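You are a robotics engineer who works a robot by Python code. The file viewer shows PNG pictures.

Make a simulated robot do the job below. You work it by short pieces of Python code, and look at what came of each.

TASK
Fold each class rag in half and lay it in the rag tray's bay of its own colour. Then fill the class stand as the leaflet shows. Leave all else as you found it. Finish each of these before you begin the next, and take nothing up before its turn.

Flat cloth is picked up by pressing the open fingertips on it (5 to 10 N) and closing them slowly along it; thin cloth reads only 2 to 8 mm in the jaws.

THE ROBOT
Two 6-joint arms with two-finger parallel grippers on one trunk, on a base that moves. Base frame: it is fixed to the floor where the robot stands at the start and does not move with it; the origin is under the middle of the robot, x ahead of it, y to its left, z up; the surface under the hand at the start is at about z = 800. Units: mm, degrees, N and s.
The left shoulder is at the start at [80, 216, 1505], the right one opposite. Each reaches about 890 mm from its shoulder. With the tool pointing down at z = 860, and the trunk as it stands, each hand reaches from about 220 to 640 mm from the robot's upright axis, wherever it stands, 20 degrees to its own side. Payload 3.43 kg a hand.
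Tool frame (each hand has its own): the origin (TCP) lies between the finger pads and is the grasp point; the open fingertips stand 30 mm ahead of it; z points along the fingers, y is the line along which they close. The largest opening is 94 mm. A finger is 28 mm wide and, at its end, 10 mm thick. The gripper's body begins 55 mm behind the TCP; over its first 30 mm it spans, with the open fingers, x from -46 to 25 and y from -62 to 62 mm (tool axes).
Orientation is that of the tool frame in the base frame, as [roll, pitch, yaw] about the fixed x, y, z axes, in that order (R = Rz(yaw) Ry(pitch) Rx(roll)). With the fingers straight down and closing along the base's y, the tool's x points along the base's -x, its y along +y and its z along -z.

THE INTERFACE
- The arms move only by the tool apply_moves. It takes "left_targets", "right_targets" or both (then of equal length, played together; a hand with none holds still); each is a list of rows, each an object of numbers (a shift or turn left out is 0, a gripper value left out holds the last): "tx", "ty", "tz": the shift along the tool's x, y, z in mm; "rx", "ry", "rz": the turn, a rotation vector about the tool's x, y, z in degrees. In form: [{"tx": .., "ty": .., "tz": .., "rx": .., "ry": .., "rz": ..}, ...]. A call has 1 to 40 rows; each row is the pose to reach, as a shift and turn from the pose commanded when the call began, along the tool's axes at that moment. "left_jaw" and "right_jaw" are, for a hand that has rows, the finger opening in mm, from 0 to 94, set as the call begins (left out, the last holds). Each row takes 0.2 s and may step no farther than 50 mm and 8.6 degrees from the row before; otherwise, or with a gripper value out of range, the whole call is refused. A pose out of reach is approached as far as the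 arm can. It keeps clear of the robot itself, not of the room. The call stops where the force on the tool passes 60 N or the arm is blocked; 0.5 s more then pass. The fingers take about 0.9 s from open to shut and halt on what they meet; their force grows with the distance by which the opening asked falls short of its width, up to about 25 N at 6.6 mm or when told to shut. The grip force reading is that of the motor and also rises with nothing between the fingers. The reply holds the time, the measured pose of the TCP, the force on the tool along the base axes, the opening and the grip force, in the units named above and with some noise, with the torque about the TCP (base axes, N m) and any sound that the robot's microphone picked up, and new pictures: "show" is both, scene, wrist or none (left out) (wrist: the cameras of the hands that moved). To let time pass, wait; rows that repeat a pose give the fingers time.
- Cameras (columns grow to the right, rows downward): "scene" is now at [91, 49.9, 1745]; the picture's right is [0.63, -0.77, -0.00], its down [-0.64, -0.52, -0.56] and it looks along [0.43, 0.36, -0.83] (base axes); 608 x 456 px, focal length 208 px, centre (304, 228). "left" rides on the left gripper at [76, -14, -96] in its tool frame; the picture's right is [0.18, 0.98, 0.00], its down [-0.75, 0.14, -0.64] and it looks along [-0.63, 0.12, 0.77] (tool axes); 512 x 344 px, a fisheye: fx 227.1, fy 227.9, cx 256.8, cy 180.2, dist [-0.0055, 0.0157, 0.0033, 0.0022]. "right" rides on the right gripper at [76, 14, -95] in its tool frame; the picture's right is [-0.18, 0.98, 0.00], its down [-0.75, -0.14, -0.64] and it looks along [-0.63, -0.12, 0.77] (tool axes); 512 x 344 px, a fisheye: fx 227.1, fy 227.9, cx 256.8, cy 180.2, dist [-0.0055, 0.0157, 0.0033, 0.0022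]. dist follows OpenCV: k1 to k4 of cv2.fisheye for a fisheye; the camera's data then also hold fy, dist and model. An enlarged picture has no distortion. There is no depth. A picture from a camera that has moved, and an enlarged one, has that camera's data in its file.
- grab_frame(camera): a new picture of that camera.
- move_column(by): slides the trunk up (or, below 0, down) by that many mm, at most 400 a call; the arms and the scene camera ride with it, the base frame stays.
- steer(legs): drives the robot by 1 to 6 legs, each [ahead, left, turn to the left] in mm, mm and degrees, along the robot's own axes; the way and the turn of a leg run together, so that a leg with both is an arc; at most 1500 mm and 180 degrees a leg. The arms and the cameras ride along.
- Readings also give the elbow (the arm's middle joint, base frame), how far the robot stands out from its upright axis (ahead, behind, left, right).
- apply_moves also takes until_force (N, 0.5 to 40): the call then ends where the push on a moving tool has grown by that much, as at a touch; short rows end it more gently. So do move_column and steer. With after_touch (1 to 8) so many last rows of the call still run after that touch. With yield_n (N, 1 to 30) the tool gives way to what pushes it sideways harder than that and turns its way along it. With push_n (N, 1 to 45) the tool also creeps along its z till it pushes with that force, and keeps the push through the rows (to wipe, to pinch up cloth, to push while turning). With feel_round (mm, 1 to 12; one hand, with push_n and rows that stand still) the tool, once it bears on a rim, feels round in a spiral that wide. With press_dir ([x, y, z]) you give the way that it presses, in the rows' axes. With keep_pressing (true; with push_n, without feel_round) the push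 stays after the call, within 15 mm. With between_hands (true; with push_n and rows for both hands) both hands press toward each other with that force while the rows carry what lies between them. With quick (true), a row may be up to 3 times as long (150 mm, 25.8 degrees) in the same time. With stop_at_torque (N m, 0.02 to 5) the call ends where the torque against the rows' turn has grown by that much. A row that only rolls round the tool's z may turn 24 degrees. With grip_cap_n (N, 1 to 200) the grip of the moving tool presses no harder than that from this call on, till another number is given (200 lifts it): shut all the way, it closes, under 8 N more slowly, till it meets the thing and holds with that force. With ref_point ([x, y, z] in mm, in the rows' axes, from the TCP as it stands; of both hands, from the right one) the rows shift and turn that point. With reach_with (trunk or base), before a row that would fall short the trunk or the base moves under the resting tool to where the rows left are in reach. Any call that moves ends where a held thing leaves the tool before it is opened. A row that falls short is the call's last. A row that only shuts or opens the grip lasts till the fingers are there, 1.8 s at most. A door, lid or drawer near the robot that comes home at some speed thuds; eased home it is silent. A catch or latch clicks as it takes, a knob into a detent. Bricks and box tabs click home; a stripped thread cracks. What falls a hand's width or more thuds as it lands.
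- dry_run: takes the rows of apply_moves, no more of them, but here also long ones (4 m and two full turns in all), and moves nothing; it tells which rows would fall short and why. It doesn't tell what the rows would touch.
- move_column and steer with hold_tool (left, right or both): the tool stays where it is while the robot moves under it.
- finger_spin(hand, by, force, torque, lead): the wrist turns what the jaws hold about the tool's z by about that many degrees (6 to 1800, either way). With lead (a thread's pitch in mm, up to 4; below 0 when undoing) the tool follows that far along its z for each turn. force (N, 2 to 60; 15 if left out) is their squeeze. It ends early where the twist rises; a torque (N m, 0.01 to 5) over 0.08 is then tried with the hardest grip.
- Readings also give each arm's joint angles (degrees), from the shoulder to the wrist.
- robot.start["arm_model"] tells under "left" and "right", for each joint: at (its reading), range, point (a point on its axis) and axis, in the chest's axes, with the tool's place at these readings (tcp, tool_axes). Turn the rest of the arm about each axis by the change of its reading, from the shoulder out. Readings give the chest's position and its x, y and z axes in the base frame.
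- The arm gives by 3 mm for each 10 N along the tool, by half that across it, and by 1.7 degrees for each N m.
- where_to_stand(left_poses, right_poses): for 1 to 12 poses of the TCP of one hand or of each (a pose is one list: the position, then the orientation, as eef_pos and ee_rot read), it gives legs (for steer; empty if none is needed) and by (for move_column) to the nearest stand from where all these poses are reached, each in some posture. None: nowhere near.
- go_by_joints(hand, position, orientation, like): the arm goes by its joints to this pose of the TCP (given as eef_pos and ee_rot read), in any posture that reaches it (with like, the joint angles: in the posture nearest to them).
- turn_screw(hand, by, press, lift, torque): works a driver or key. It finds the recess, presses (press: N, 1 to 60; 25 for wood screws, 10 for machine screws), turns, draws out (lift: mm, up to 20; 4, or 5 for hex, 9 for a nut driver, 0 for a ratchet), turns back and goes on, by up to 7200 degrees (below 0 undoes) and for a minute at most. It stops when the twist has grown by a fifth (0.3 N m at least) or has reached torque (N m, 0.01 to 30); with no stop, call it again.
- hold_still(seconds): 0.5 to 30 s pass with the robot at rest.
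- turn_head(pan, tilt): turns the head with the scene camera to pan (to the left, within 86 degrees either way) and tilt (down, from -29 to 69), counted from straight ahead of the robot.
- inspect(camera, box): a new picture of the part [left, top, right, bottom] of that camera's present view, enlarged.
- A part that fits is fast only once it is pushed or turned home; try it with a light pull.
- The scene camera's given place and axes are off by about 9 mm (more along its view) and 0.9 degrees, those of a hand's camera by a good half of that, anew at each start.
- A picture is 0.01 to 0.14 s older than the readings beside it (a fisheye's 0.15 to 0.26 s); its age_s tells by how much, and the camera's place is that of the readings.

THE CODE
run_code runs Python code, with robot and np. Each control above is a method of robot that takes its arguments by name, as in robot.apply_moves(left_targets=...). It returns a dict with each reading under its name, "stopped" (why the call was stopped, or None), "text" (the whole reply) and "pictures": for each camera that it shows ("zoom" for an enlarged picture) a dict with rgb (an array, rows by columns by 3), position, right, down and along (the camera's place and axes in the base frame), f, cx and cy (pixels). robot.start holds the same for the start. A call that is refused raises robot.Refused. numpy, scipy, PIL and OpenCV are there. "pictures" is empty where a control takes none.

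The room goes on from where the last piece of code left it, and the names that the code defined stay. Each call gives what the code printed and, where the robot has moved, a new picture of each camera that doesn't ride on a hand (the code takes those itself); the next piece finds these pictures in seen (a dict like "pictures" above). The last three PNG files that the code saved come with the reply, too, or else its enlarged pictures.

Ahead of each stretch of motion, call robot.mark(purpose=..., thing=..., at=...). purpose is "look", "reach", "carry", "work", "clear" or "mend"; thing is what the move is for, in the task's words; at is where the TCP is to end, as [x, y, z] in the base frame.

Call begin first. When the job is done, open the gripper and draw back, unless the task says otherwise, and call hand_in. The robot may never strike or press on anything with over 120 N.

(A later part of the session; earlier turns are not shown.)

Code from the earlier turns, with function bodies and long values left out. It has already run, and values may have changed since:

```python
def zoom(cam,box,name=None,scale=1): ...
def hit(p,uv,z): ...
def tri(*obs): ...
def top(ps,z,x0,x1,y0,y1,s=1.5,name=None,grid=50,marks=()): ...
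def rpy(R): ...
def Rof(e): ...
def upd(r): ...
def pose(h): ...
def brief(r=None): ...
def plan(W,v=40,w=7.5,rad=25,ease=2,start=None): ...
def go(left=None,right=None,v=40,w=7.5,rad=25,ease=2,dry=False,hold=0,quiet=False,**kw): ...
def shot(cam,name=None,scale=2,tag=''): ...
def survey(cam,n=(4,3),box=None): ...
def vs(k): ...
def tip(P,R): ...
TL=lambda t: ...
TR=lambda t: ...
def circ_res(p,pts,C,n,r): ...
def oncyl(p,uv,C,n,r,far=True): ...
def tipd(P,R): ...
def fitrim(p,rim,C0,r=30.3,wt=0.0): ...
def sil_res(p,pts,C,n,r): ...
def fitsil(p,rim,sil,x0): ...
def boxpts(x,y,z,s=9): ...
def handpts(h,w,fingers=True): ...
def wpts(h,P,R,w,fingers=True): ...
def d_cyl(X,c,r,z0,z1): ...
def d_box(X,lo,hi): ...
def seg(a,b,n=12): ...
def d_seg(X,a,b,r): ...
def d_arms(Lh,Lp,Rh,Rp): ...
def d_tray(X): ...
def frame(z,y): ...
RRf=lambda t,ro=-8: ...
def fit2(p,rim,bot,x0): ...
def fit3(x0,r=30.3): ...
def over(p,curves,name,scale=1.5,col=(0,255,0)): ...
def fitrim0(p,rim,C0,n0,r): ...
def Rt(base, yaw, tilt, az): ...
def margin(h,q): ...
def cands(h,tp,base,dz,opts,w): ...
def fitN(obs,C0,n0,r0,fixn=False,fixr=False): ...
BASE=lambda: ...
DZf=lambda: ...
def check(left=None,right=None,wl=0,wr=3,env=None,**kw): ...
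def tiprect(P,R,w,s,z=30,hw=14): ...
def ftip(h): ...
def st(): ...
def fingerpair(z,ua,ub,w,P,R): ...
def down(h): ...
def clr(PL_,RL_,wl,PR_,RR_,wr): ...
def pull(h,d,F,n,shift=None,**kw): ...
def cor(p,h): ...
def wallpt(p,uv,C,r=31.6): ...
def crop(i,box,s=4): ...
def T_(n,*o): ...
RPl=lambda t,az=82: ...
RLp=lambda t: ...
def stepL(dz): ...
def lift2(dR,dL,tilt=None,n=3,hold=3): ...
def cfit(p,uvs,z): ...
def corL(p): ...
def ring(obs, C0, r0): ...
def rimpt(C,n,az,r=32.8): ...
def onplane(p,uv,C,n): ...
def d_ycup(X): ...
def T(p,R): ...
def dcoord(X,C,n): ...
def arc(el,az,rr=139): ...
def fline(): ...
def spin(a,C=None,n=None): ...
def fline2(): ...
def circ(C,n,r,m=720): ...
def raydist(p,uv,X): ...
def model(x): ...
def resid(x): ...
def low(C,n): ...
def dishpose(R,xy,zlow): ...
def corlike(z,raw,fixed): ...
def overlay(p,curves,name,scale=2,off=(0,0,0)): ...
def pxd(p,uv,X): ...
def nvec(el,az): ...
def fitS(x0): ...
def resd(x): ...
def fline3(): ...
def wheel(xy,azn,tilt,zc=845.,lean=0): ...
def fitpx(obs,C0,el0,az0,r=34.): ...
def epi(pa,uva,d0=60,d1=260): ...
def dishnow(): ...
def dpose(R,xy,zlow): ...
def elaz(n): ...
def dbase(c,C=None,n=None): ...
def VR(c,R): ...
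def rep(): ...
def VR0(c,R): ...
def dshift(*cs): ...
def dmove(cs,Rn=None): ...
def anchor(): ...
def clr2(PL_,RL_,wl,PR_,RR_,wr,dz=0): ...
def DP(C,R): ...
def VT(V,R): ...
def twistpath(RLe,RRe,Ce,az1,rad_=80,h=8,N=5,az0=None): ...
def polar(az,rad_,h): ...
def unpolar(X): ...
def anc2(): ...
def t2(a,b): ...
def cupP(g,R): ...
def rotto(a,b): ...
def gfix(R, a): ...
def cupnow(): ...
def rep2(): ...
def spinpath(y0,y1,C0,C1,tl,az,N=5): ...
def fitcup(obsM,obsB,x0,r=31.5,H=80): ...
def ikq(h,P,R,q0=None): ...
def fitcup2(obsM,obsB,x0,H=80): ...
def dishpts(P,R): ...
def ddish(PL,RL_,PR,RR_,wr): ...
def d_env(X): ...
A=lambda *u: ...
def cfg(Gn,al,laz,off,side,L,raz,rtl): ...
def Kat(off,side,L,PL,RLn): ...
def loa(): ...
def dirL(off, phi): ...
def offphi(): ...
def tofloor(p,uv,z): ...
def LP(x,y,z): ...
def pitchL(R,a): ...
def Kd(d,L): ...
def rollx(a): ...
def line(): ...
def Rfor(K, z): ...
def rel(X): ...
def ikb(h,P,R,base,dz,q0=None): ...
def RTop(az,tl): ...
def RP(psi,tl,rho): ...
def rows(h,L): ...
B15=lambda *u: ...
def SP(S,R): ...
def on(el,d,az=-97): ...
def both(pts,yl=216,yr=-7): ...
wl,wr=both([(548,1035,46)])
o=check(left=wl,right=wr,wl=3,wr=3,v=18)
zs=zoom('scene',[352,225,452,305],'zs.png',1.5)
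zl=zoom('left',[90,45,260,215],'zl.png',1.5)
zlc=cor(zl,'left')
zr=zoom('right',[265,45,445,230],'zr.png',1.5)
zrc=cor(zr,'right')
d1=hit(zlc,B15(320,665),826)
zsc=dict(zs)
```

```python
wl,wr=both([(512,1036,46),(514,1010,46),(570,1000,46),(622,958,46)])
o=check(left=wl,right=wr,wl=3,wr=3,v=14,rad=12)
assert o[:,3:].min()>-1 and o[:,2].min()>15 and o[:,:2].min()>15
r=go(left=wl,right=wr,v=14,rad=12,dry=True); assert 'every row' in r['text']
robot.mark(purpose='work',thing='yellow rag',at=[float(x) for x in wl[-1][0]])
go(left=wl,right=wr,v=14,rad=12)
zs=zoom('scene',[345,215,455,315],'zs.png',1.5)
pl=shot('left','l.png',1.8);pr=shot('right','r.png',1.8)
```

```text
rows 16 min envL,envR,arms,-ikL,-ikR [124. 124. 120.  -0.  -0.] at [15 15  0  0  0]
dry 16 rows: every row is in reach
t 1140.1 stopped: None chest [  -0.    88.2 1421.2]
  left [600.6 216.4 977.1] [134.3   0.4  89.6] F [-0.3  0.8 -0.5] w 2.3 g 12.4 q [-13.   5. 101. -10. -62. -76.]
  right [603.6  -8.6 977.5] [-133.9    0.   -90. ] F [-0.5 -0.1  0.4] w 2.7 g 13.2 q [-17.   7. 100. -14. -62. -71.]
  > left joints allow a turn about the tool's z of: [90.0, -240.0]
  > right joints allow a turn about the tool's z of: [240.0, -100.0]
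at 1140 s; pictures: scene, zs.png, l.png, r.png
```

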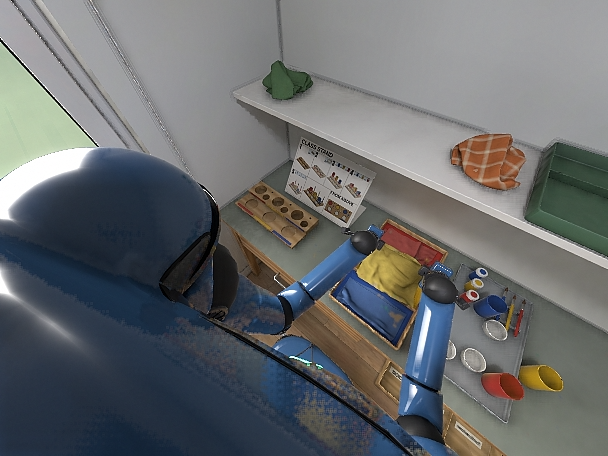

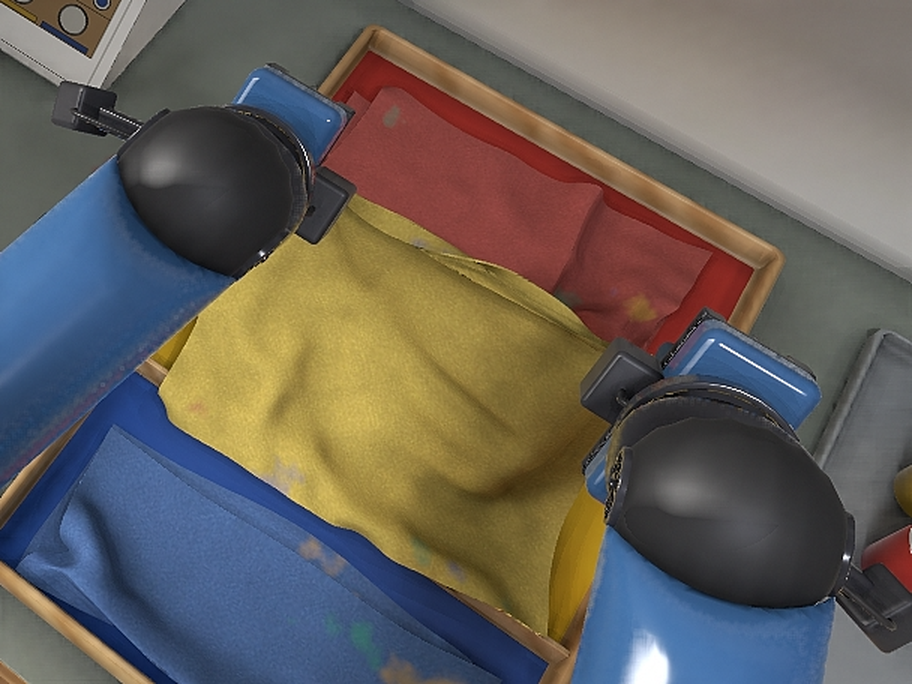

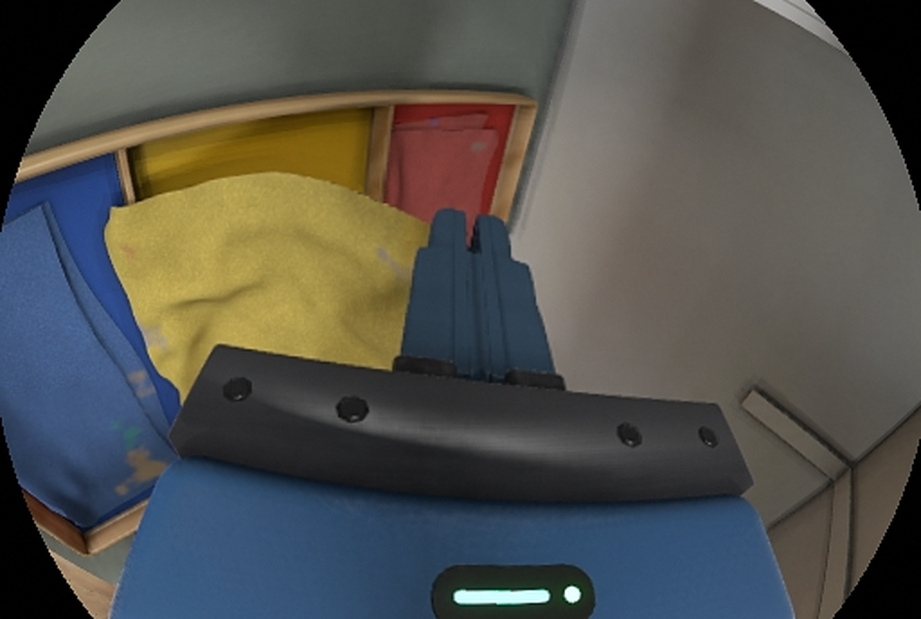

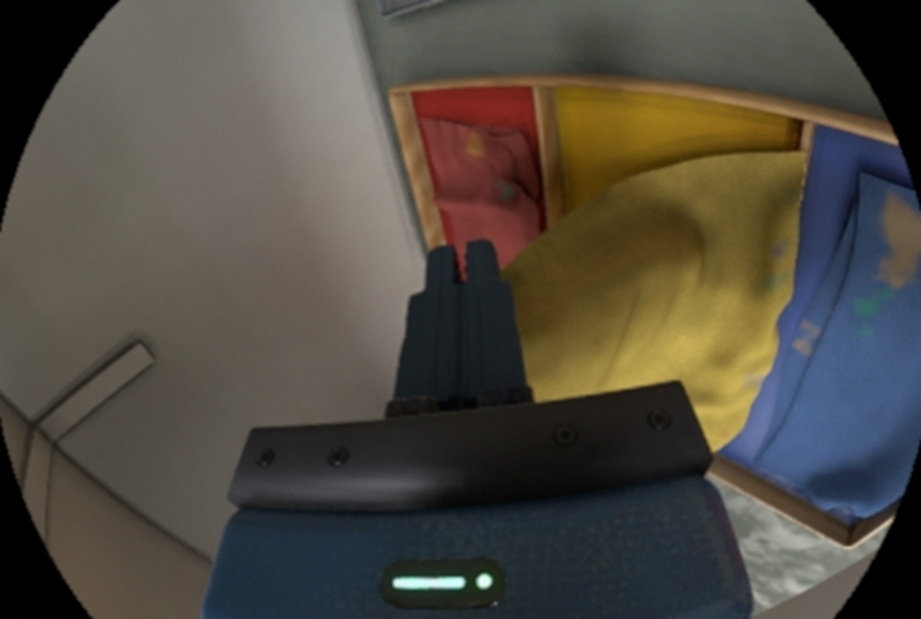

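```python
z1=zoom('left',[45,95,135,225],'z1.png',1.5)
z2=zoom('right',[385,70,475,230],'z2.png',1.5)
z3=zoom('scene',[355,265,425,315],'z3.png',1.5)
```

```text
at 1140 s; pictures: z1.png, z2.png, z3.png
```

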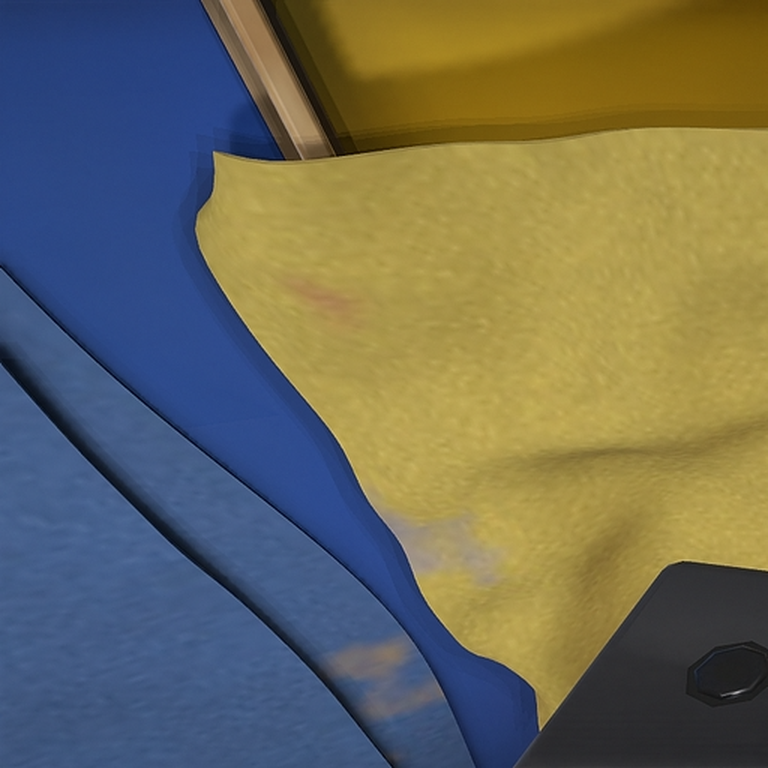

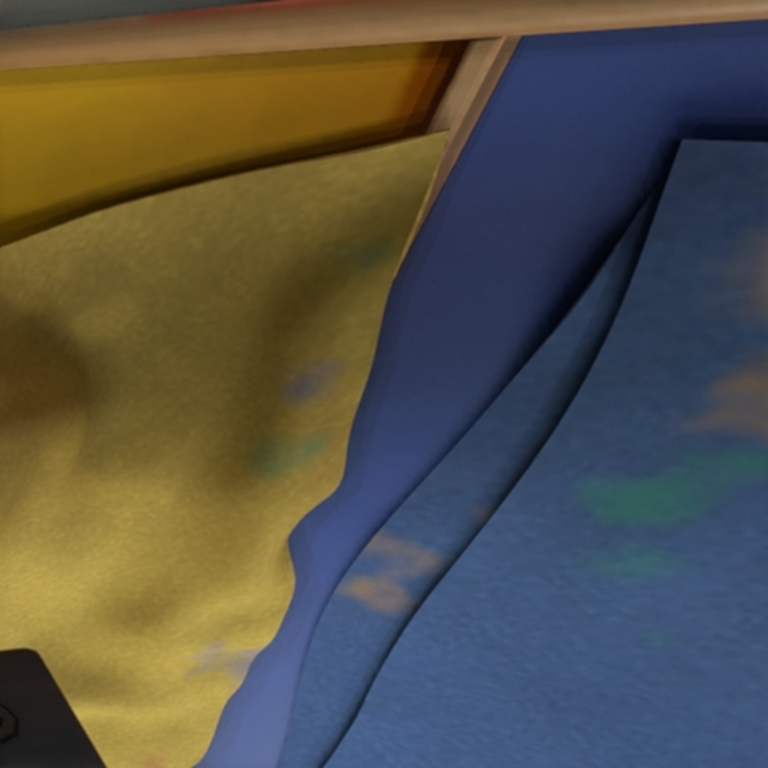

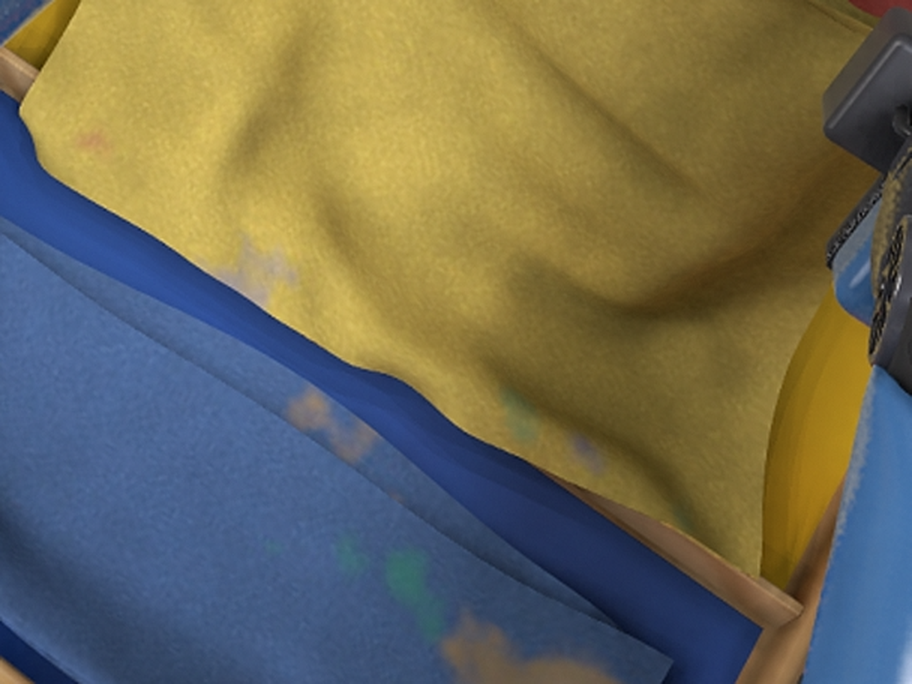

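```python
wl,wr=both([(666,958,46)])
r=go(left=wl,right=wr,v=9,dry=True); assert 'every row' in r['text']
robot.mark(purpose='work',thing='yellow rag',at=[float(x) for x in wl[-1][0]])
go(left=wl,right=wr,v=9,quiet=True); st()
zs=zoom('scene',[345,215,455,315],'zs.png',1.5)
pl=shot('left','l.png',1.8);pr=shot('right','r.png',1.8)
```

```text
dry 7 rows: every row is in reach
t 1141.8 None | L tip [665.5 215.8 956. ] F [1.0, 0.1, -0.4] w 2.3 | R tip [666.   -3.9 959.5] F [0.0, -0.2, 0.4] w 2.7
at 1142 s; pictures: scene, zs.png, l.png, r.png
```

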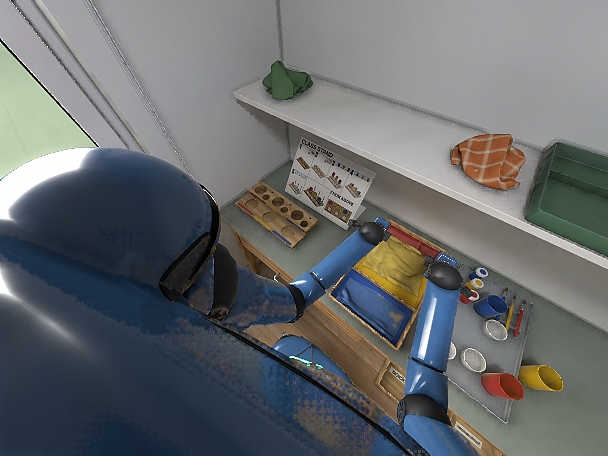

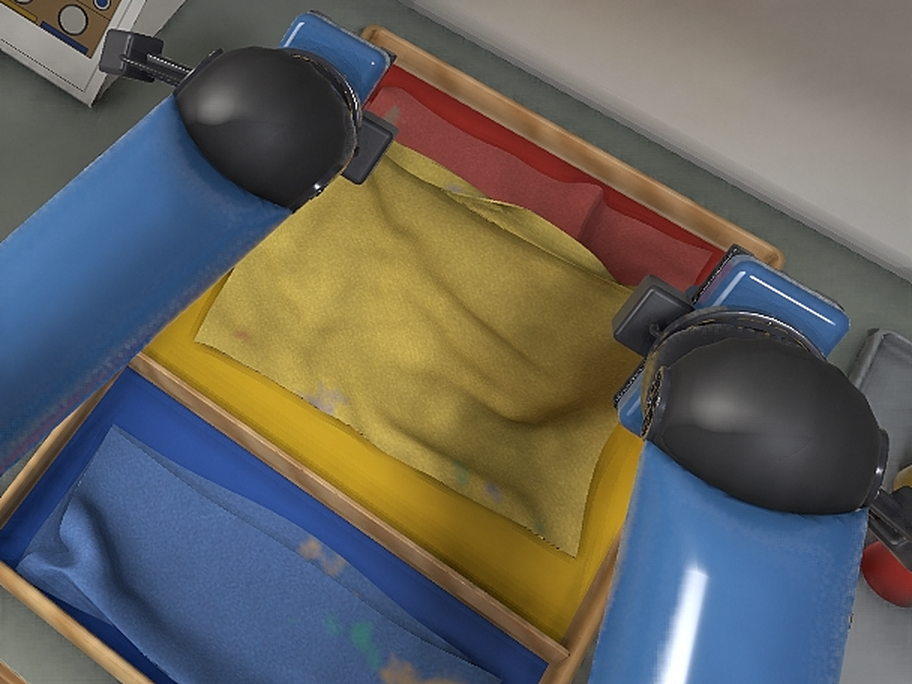

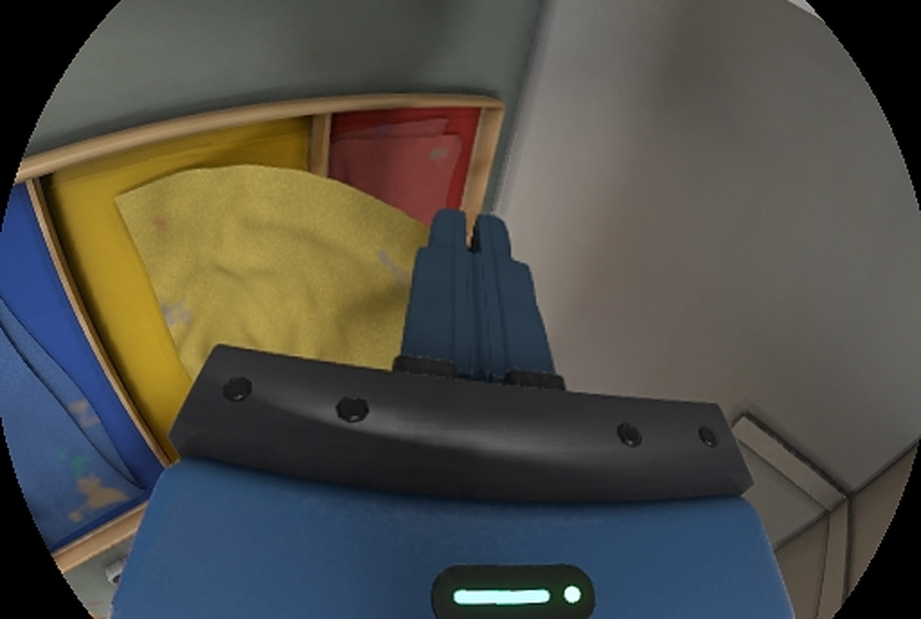

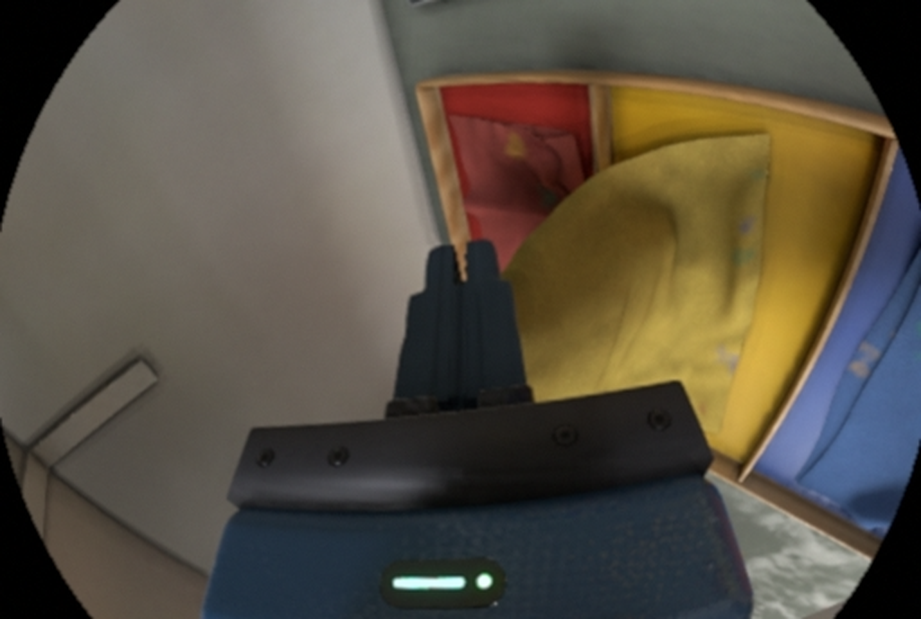

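```python
plc=cor(pl,'left'); prc=cor(pr,'right')
print('left corner',hit(plc,A(115,198),810),'edge',hit(plc,A(165,320),810),'side',hit(plc,A(180,170),810))
print('right corner',hit(prc,A(769,133),810),'edge',hit(prc,A(757,300),810),hit(prc,A(722,430),810),'side',hit(prc,A(680,142),810))
zsc=dict(zs); zsc['position']=np.array(zs['position'])+np.array([14,20,0])
print(hit(zsc,B15(194,342),810),hit(zsc,B15(577,557),810),hit(zsc,B15(350,510),826))
```

```text
left corner [565.6 209.3 810. ] edge [574.8 125.  810. ] side [603.  214.4 810. ]
right corner [588.7 -35.1 810. ] edge [576.3  65.7 810. ] [565.7 194.3 810. ] side [638.8 -19.8 810. ]
[560.2 206.9 810. ] [586.1 -38.4 810. ] [517.7  79.4 826. ]
at 1142 s; pictures: none, as the robot has not moved
```

```python
def both2(pts,yl=216,yr=-5):
    return [T((xl,yl,z),RP(0,t,90)) for xl,xr,z,t in pts],[T((xr,yr,z),RP(0,t,-90)) for xl,xr,z,t in pts]
wl,wr=both2([(610,610,1022,46),(560,555,1042,46),(530,516,1038,46),(531,519,1008,46),(565,555,980,46),(612,605,945,46),(645,640,918,46)])
o=check(left=wl,right=wr,wl=3,wr=3,v=15,rad=10)
assert o[:,3:].min()>-1 and o[:,2].min()>15 and o[:,:2].min()>15
r=go(left=wl,right=wr,v=15,rad=10,dry=True); assert 'every row' in r['text']
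robot.mark(purpose='mend',thing='yellow rag',at=[float(x) for x in wl[-1][0]])
go(left=wl,right=wr,v=15,rad=10,quiet=True); st()
zs=zoom('scene',[345,215,455,315],'zs.png',1.5)
pl=shot('left','l.png',1.8);pr=shot('right','r.png',1.8)
```

```text
rows 26 min envL,envR,arms,-ikL,-ikR [ 84.  84. 119.  -0.  -0.] at [25 25  0  0 25]
dry 26 rows: every row is in reach
t 1147.5 None | L tip [645.6 216.1 918.6] F [1.0, 0.4, -0.1] w 2.3 | R tip [637.6  -5.3 918.3] F [0.0, -0.4, 0.5] w 2.7
at 1148 s; pictures: scene, zs.png, l.png, r.png
```

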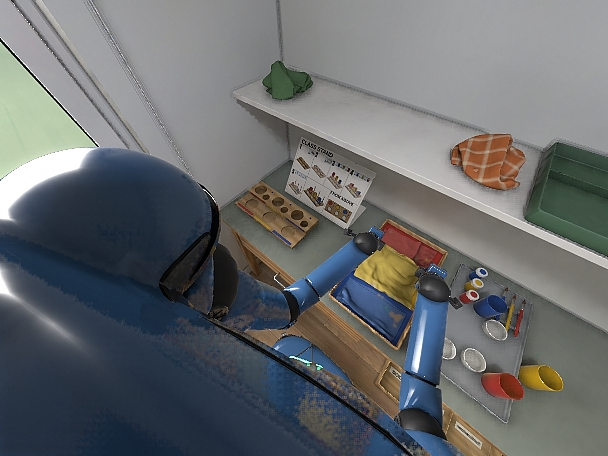

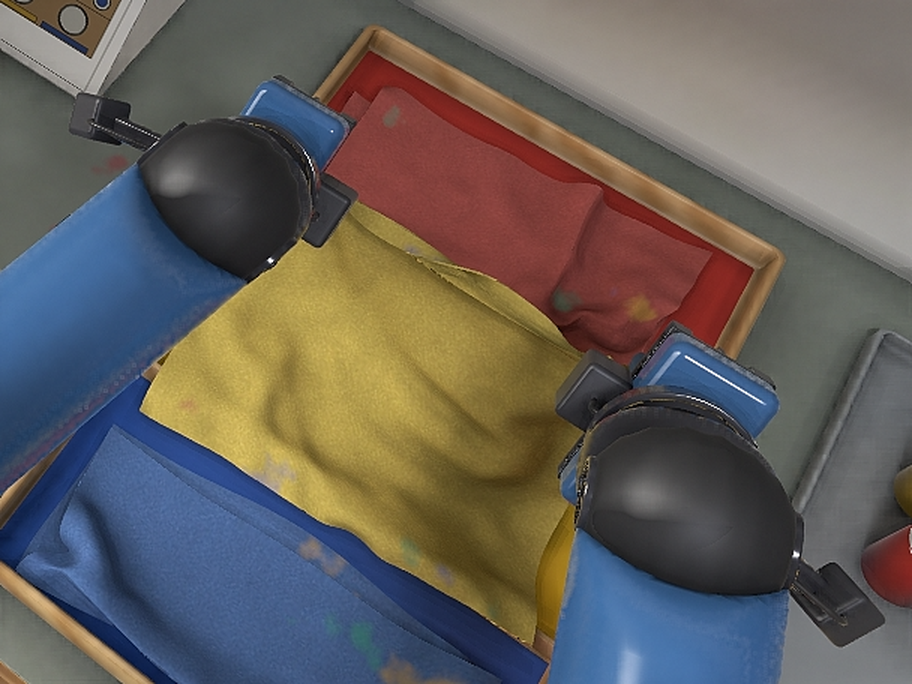

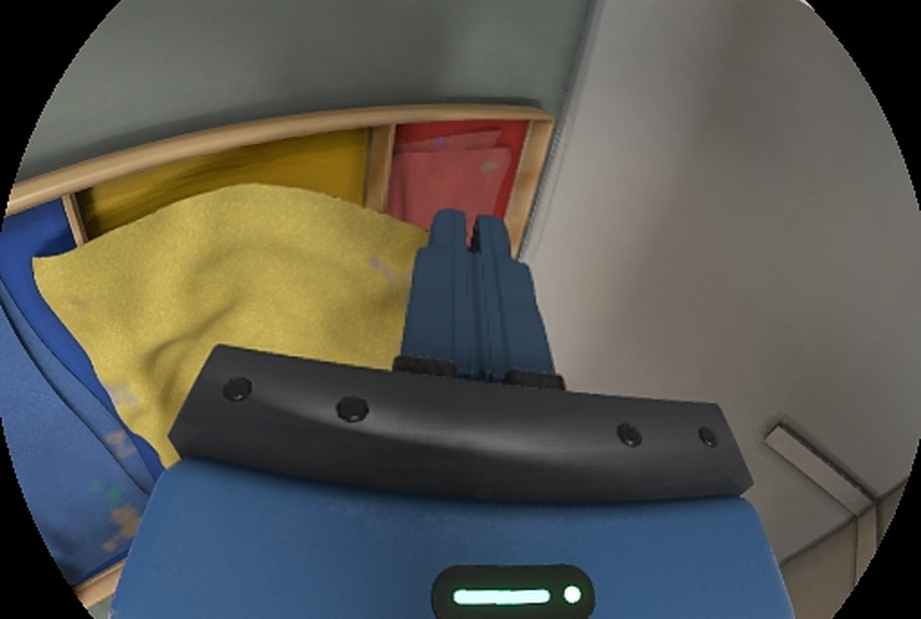

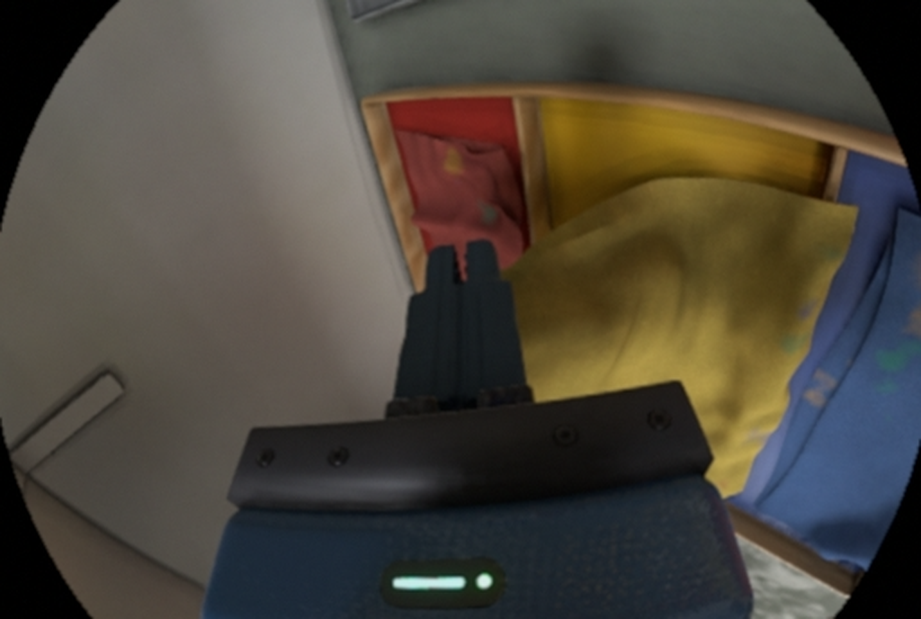

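```python
wl,wr=both2([(676,660,916,46)])
r=go(left=wl,right=wr,v=7,dry=True); assert 'every row' in r['text']
robot.mark(purpose='work',thing='yellow rag',at=[float(x) for x in wl[-1][0]])
go(left=wl,right=wr,v=7,quiet=True); st()
zs=zoom('scene',[345,215,455,315],'zs.png',1.5)
pl=shot('left','l.png',1.8);pr=shot('right','r.png',1.8)
```

```text
dry 7 rows: every row is in reach
t 1149.6 None | L tip [674.4 216.6 917.8] F [0.2, 0.0, 0.2] w 2.3 | R tip [659.8  -5.8 915.6] F [0.3, 0.8, 0.9] w 2.7
at 1150 s; pictures: scene, zs.png, l.png, r.png
```

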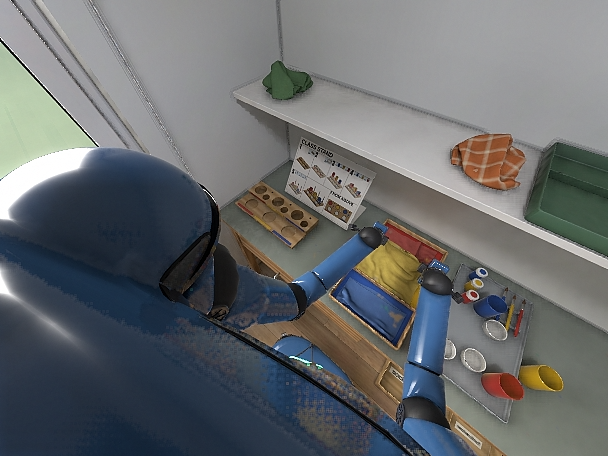

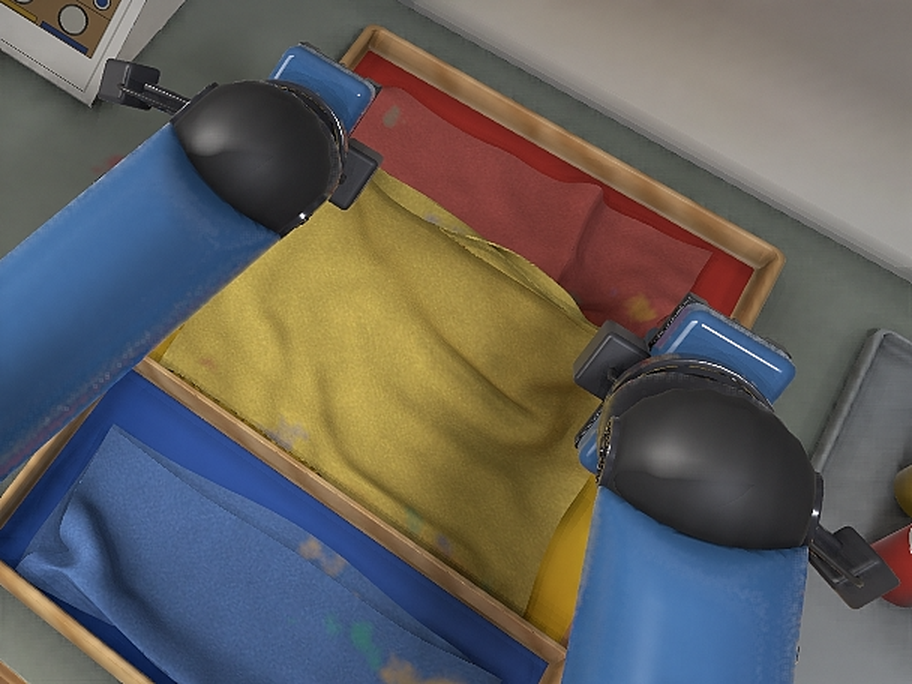

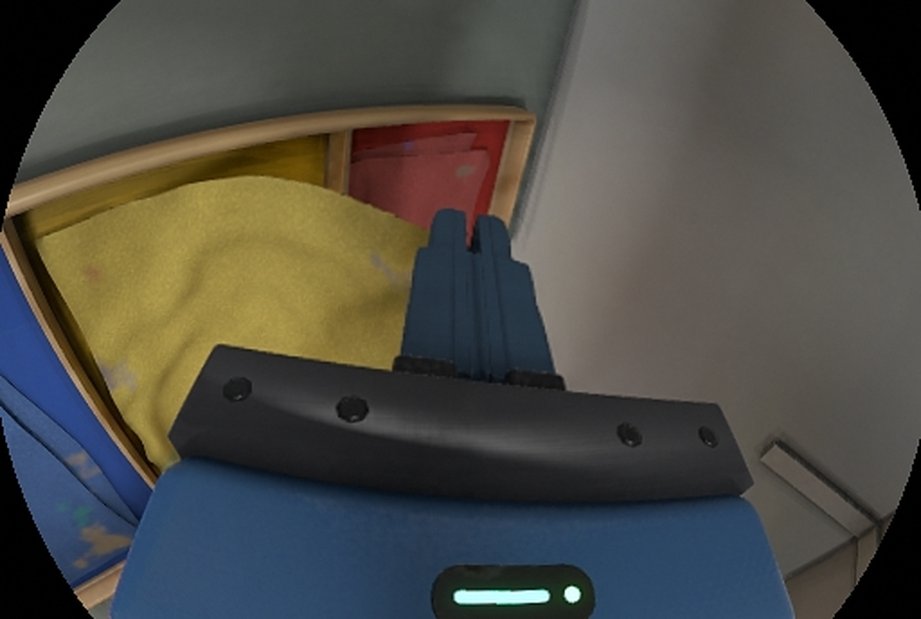

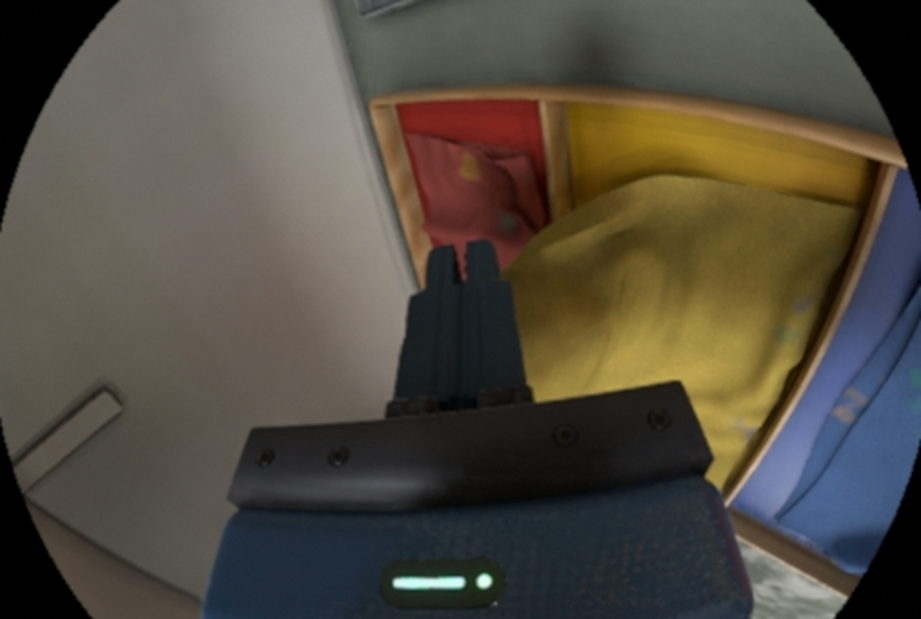

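```python
wl,wr=both2([(668,658,888,45),(635,630,862,43),(585,586,846,40)],yl=215,yr=-6)
o=check(left=wl,right=wr,wl=3,wr=3,v=13,rad=15)
assert o[:,3:].min()>-1 and o[:,2].min()>15 and o[:,:2].min()>5
r=go(left=wl,right=wr,v=13,rad=15,dry=True); assert 'every row' in r['text']
robot.mark(purpose='work',thing='yellow rag',at=[float(x) for x in wl[-1][0]])
go(left=wl,right=wr,v=13,rad=15,quiet=True); st()
zs=zoom('scene',[350,235,440,310],'zs.png',1.5)
pl=shot('left','l.png',1.8);pr=shot('right','r.png',1.8)
```

```text
rows 12 min envL,envR,arms,-ikL,-ikR [ 13.  13. 121.  -0.  -0.] at [11 11  9  0  0]
dry 12 rows: every row is in reach
t 1152.4 None | L tip [586.1 212.2 845.6] F [-0.8, -1.0, 0.1] w 2.3 | R tip [586.3  -6.2 845.8] F [-0.1, 0.2, -0.5] w 2.7
at 1153 s; pictures: scene, zs.png, l.png, r.png
```

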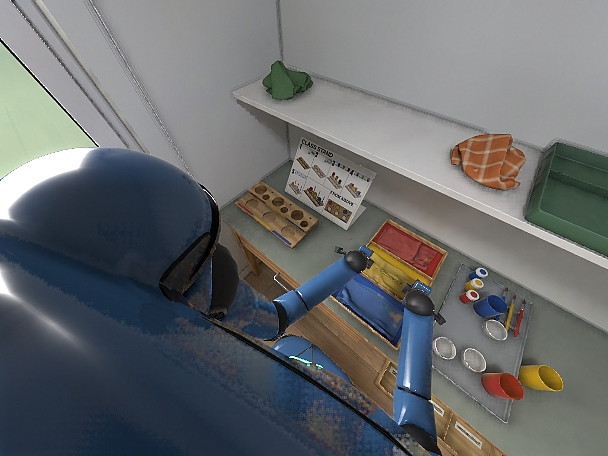

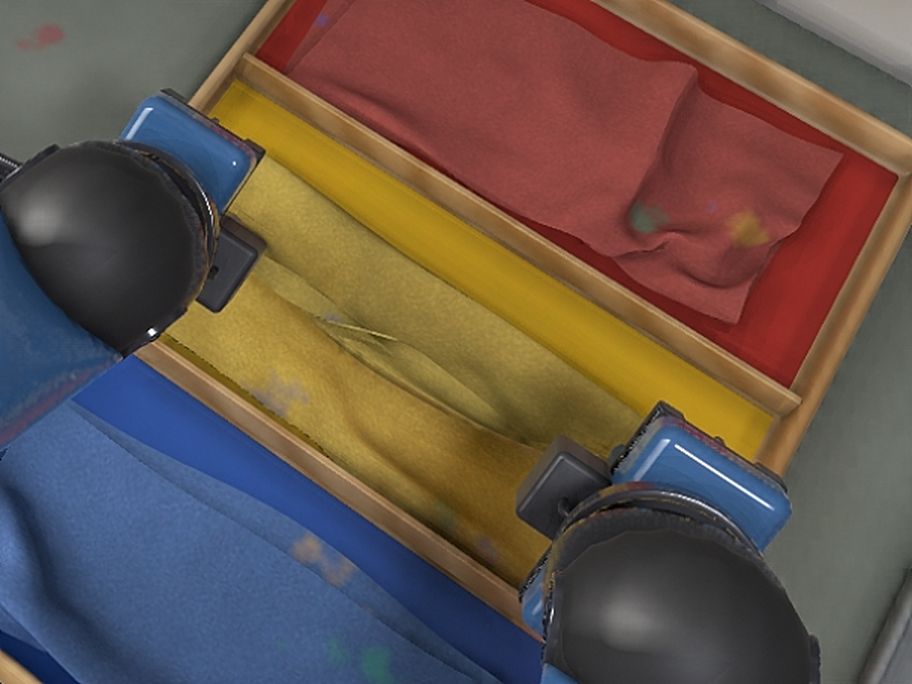

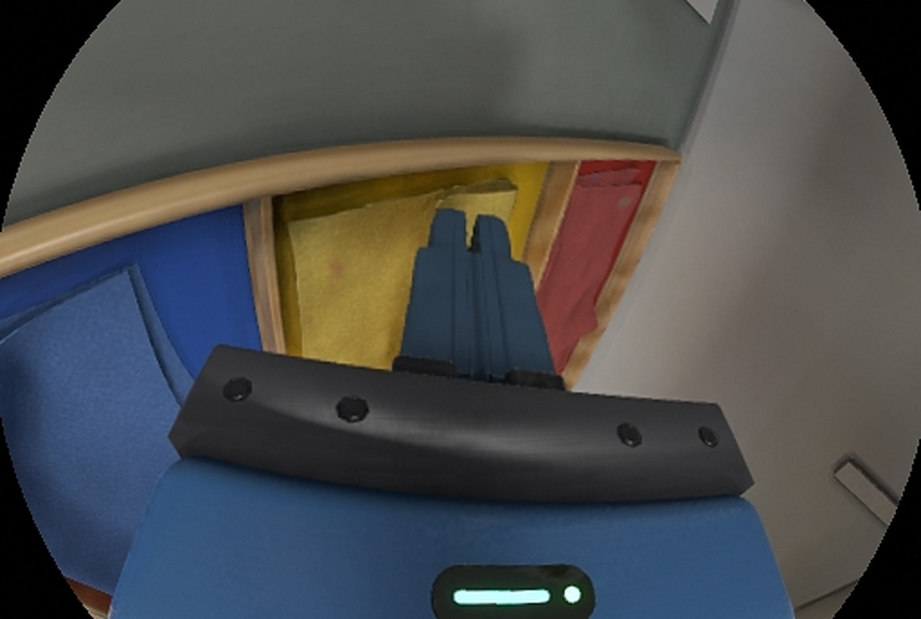

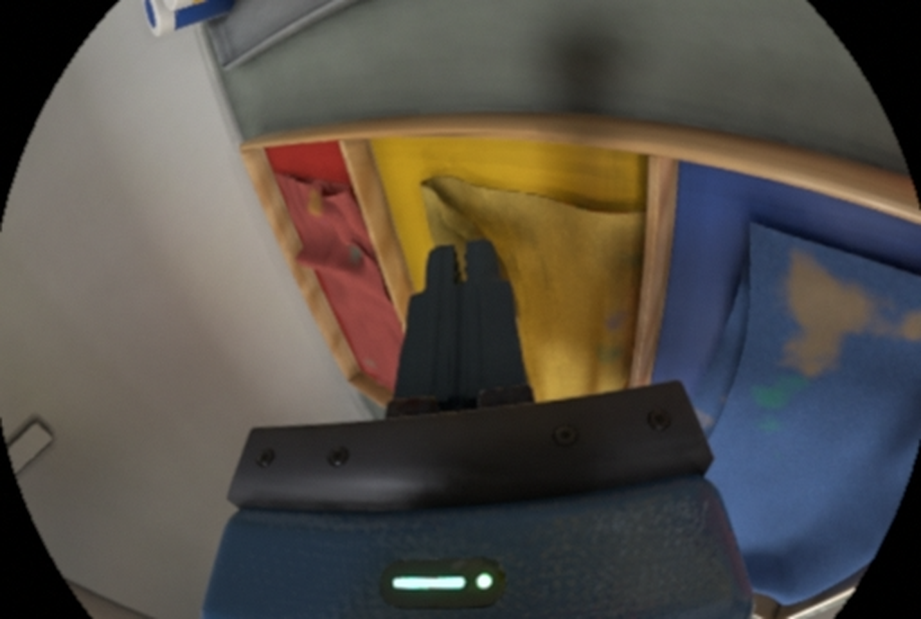

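```python
z1=zoom('scene',[368,255,403,281],'z1.png',1.5)
z2=zoom('scene',[385,265,420,291],'z2.png',1.5)
z3=zoom('right',[210,80,370,230],'z3.png',1.5)
```

```text
at 1153 s; pictures: z1.png, z2.png, z3.png
```

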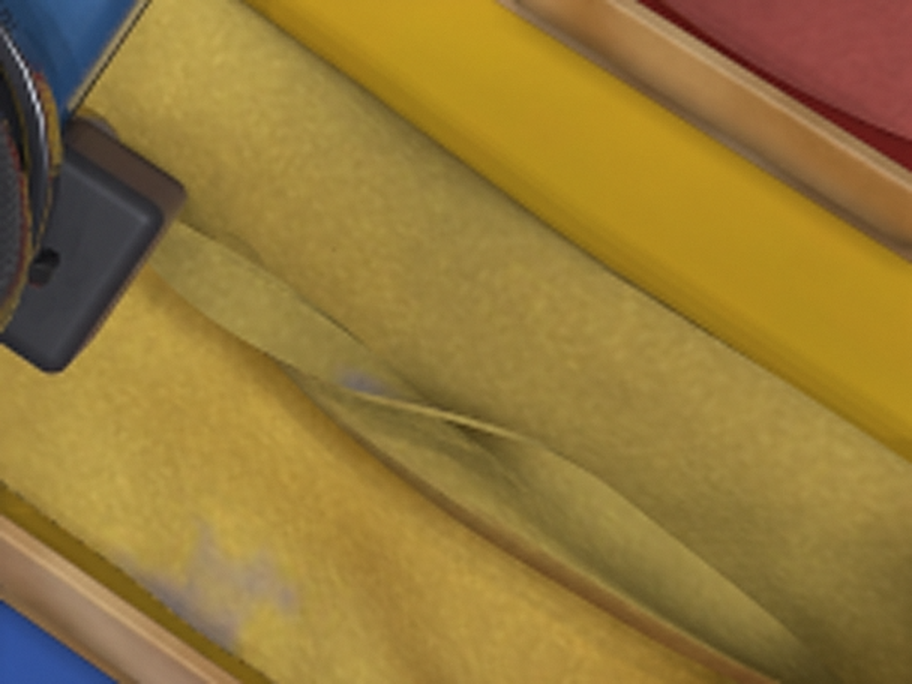

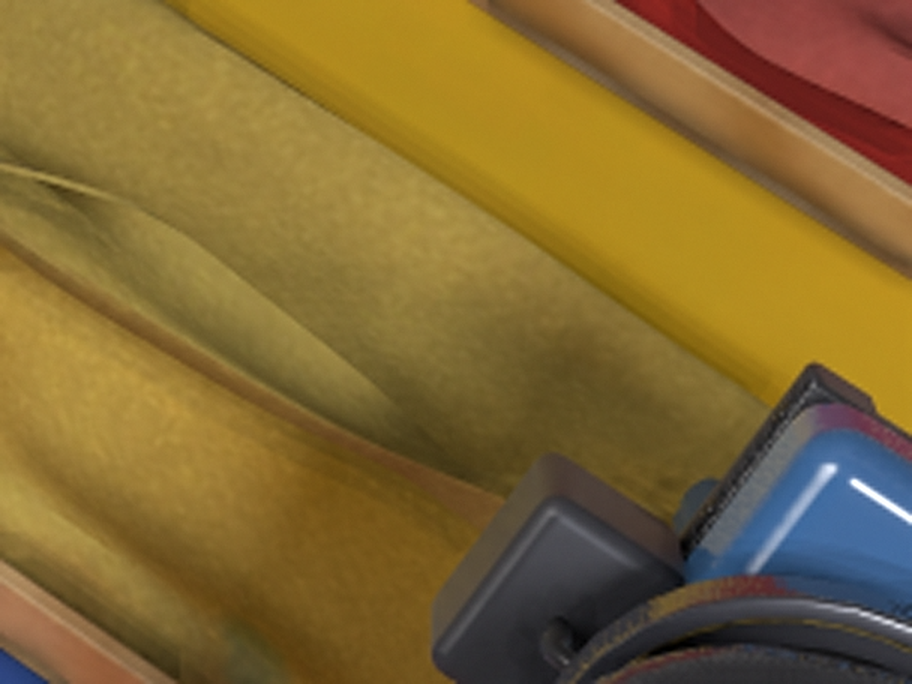

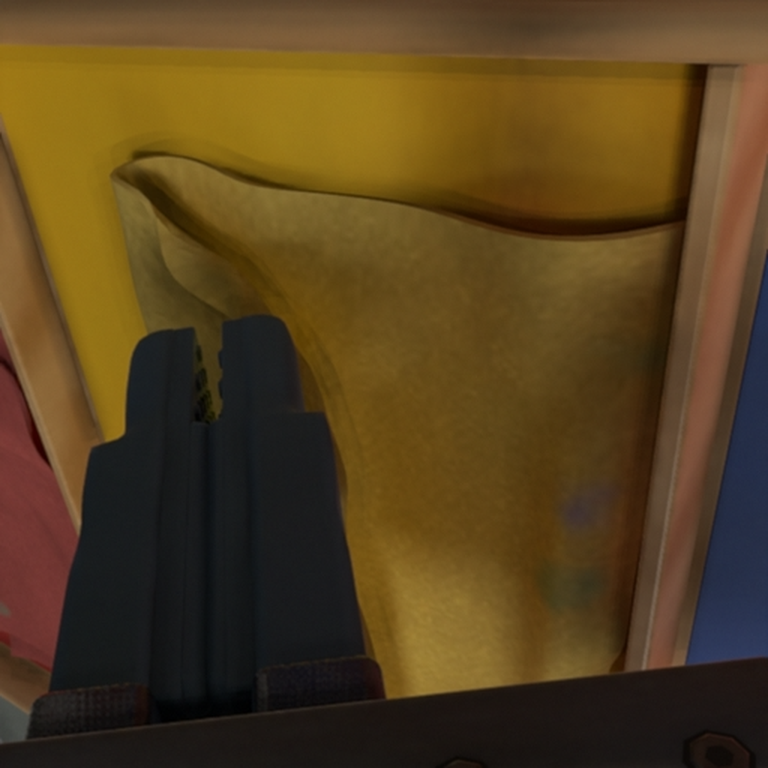

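```python
z3c=cor(z3,'right')
z4=zoom('left',[140,80,300,210],'z4.png',1.5); z4c=cor(z4,'left')
for uv,z in (((113,172),818),((160,155),810),((300,190),810),((540,237),810),((680,222),812),((172,275),832)): print(uv,hit(z3c,B15(*uv),z))
plc=cor(pl,'left')
for uv,z in (((516,186),818),((287,222),810),((430,195),810)): print(uv,hit(plc,A(*uv),z))
zsc=dict(zs); zsc['position']=np.array(zs['position'])+np.array([14,20,0])
for uv in ((270,160),(450,285),(635,413)): print('fold',hit(zsc,B15(*uv),818))
for uv in ((265,272),(330,335),(400,385),(470,422),(530,445),(400,342),(470,385)): print('lead',hit(zsc,B15(*uv),835))
```

```text
(113, 172) [631.4 -28.6 818. ]
(160, 155) [626.3 -29.1 810. ]
(300, 190) [594.1 -25.7 810. ]
(540, 237) [551.1 -23.2 810. ]
(680, 222) [531.4 -28.9 812. ]
(172, 275) [606.4 -18.6 832. ]
(516, 186) [640.  221.1 818. ]
(287, 222) [535.5 218.3 810. ]
(430, 195) [596.5 218.  810. ]
fold [646.3 193.2 818. ]
fold [641.8  94.1 818. ]
fold [637.8   0.2 818. ]
lead [581.4 165.2 835. ]
lead [572.7 126.6 835. ]
lead [571.4  90.7 835. ]
lead [575.7  58.6 835. ]
lead [583.   33.3 835. ]
lead [590.2 100.3 835. ]
lead [591.7  66.3 835. ]
at 1153 s; pictures: z4.png
```

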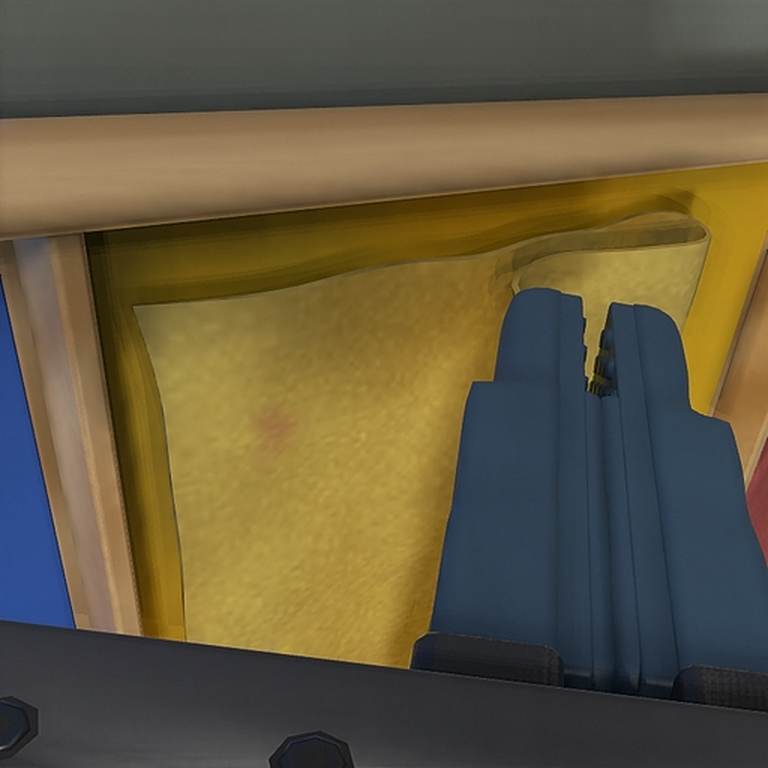

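```python
zs=zoom('scene',[325,210,455,350],'zs.png',1.5)
zsc=dict(zs); zsc['position']=np.array(zs['position'])+np.array([14,20,0])
top([zsc],813,340,860,-80,270,2.0,'top.png',50)
```

```text
at 1153 s; pictures: zs.png, top.png
```

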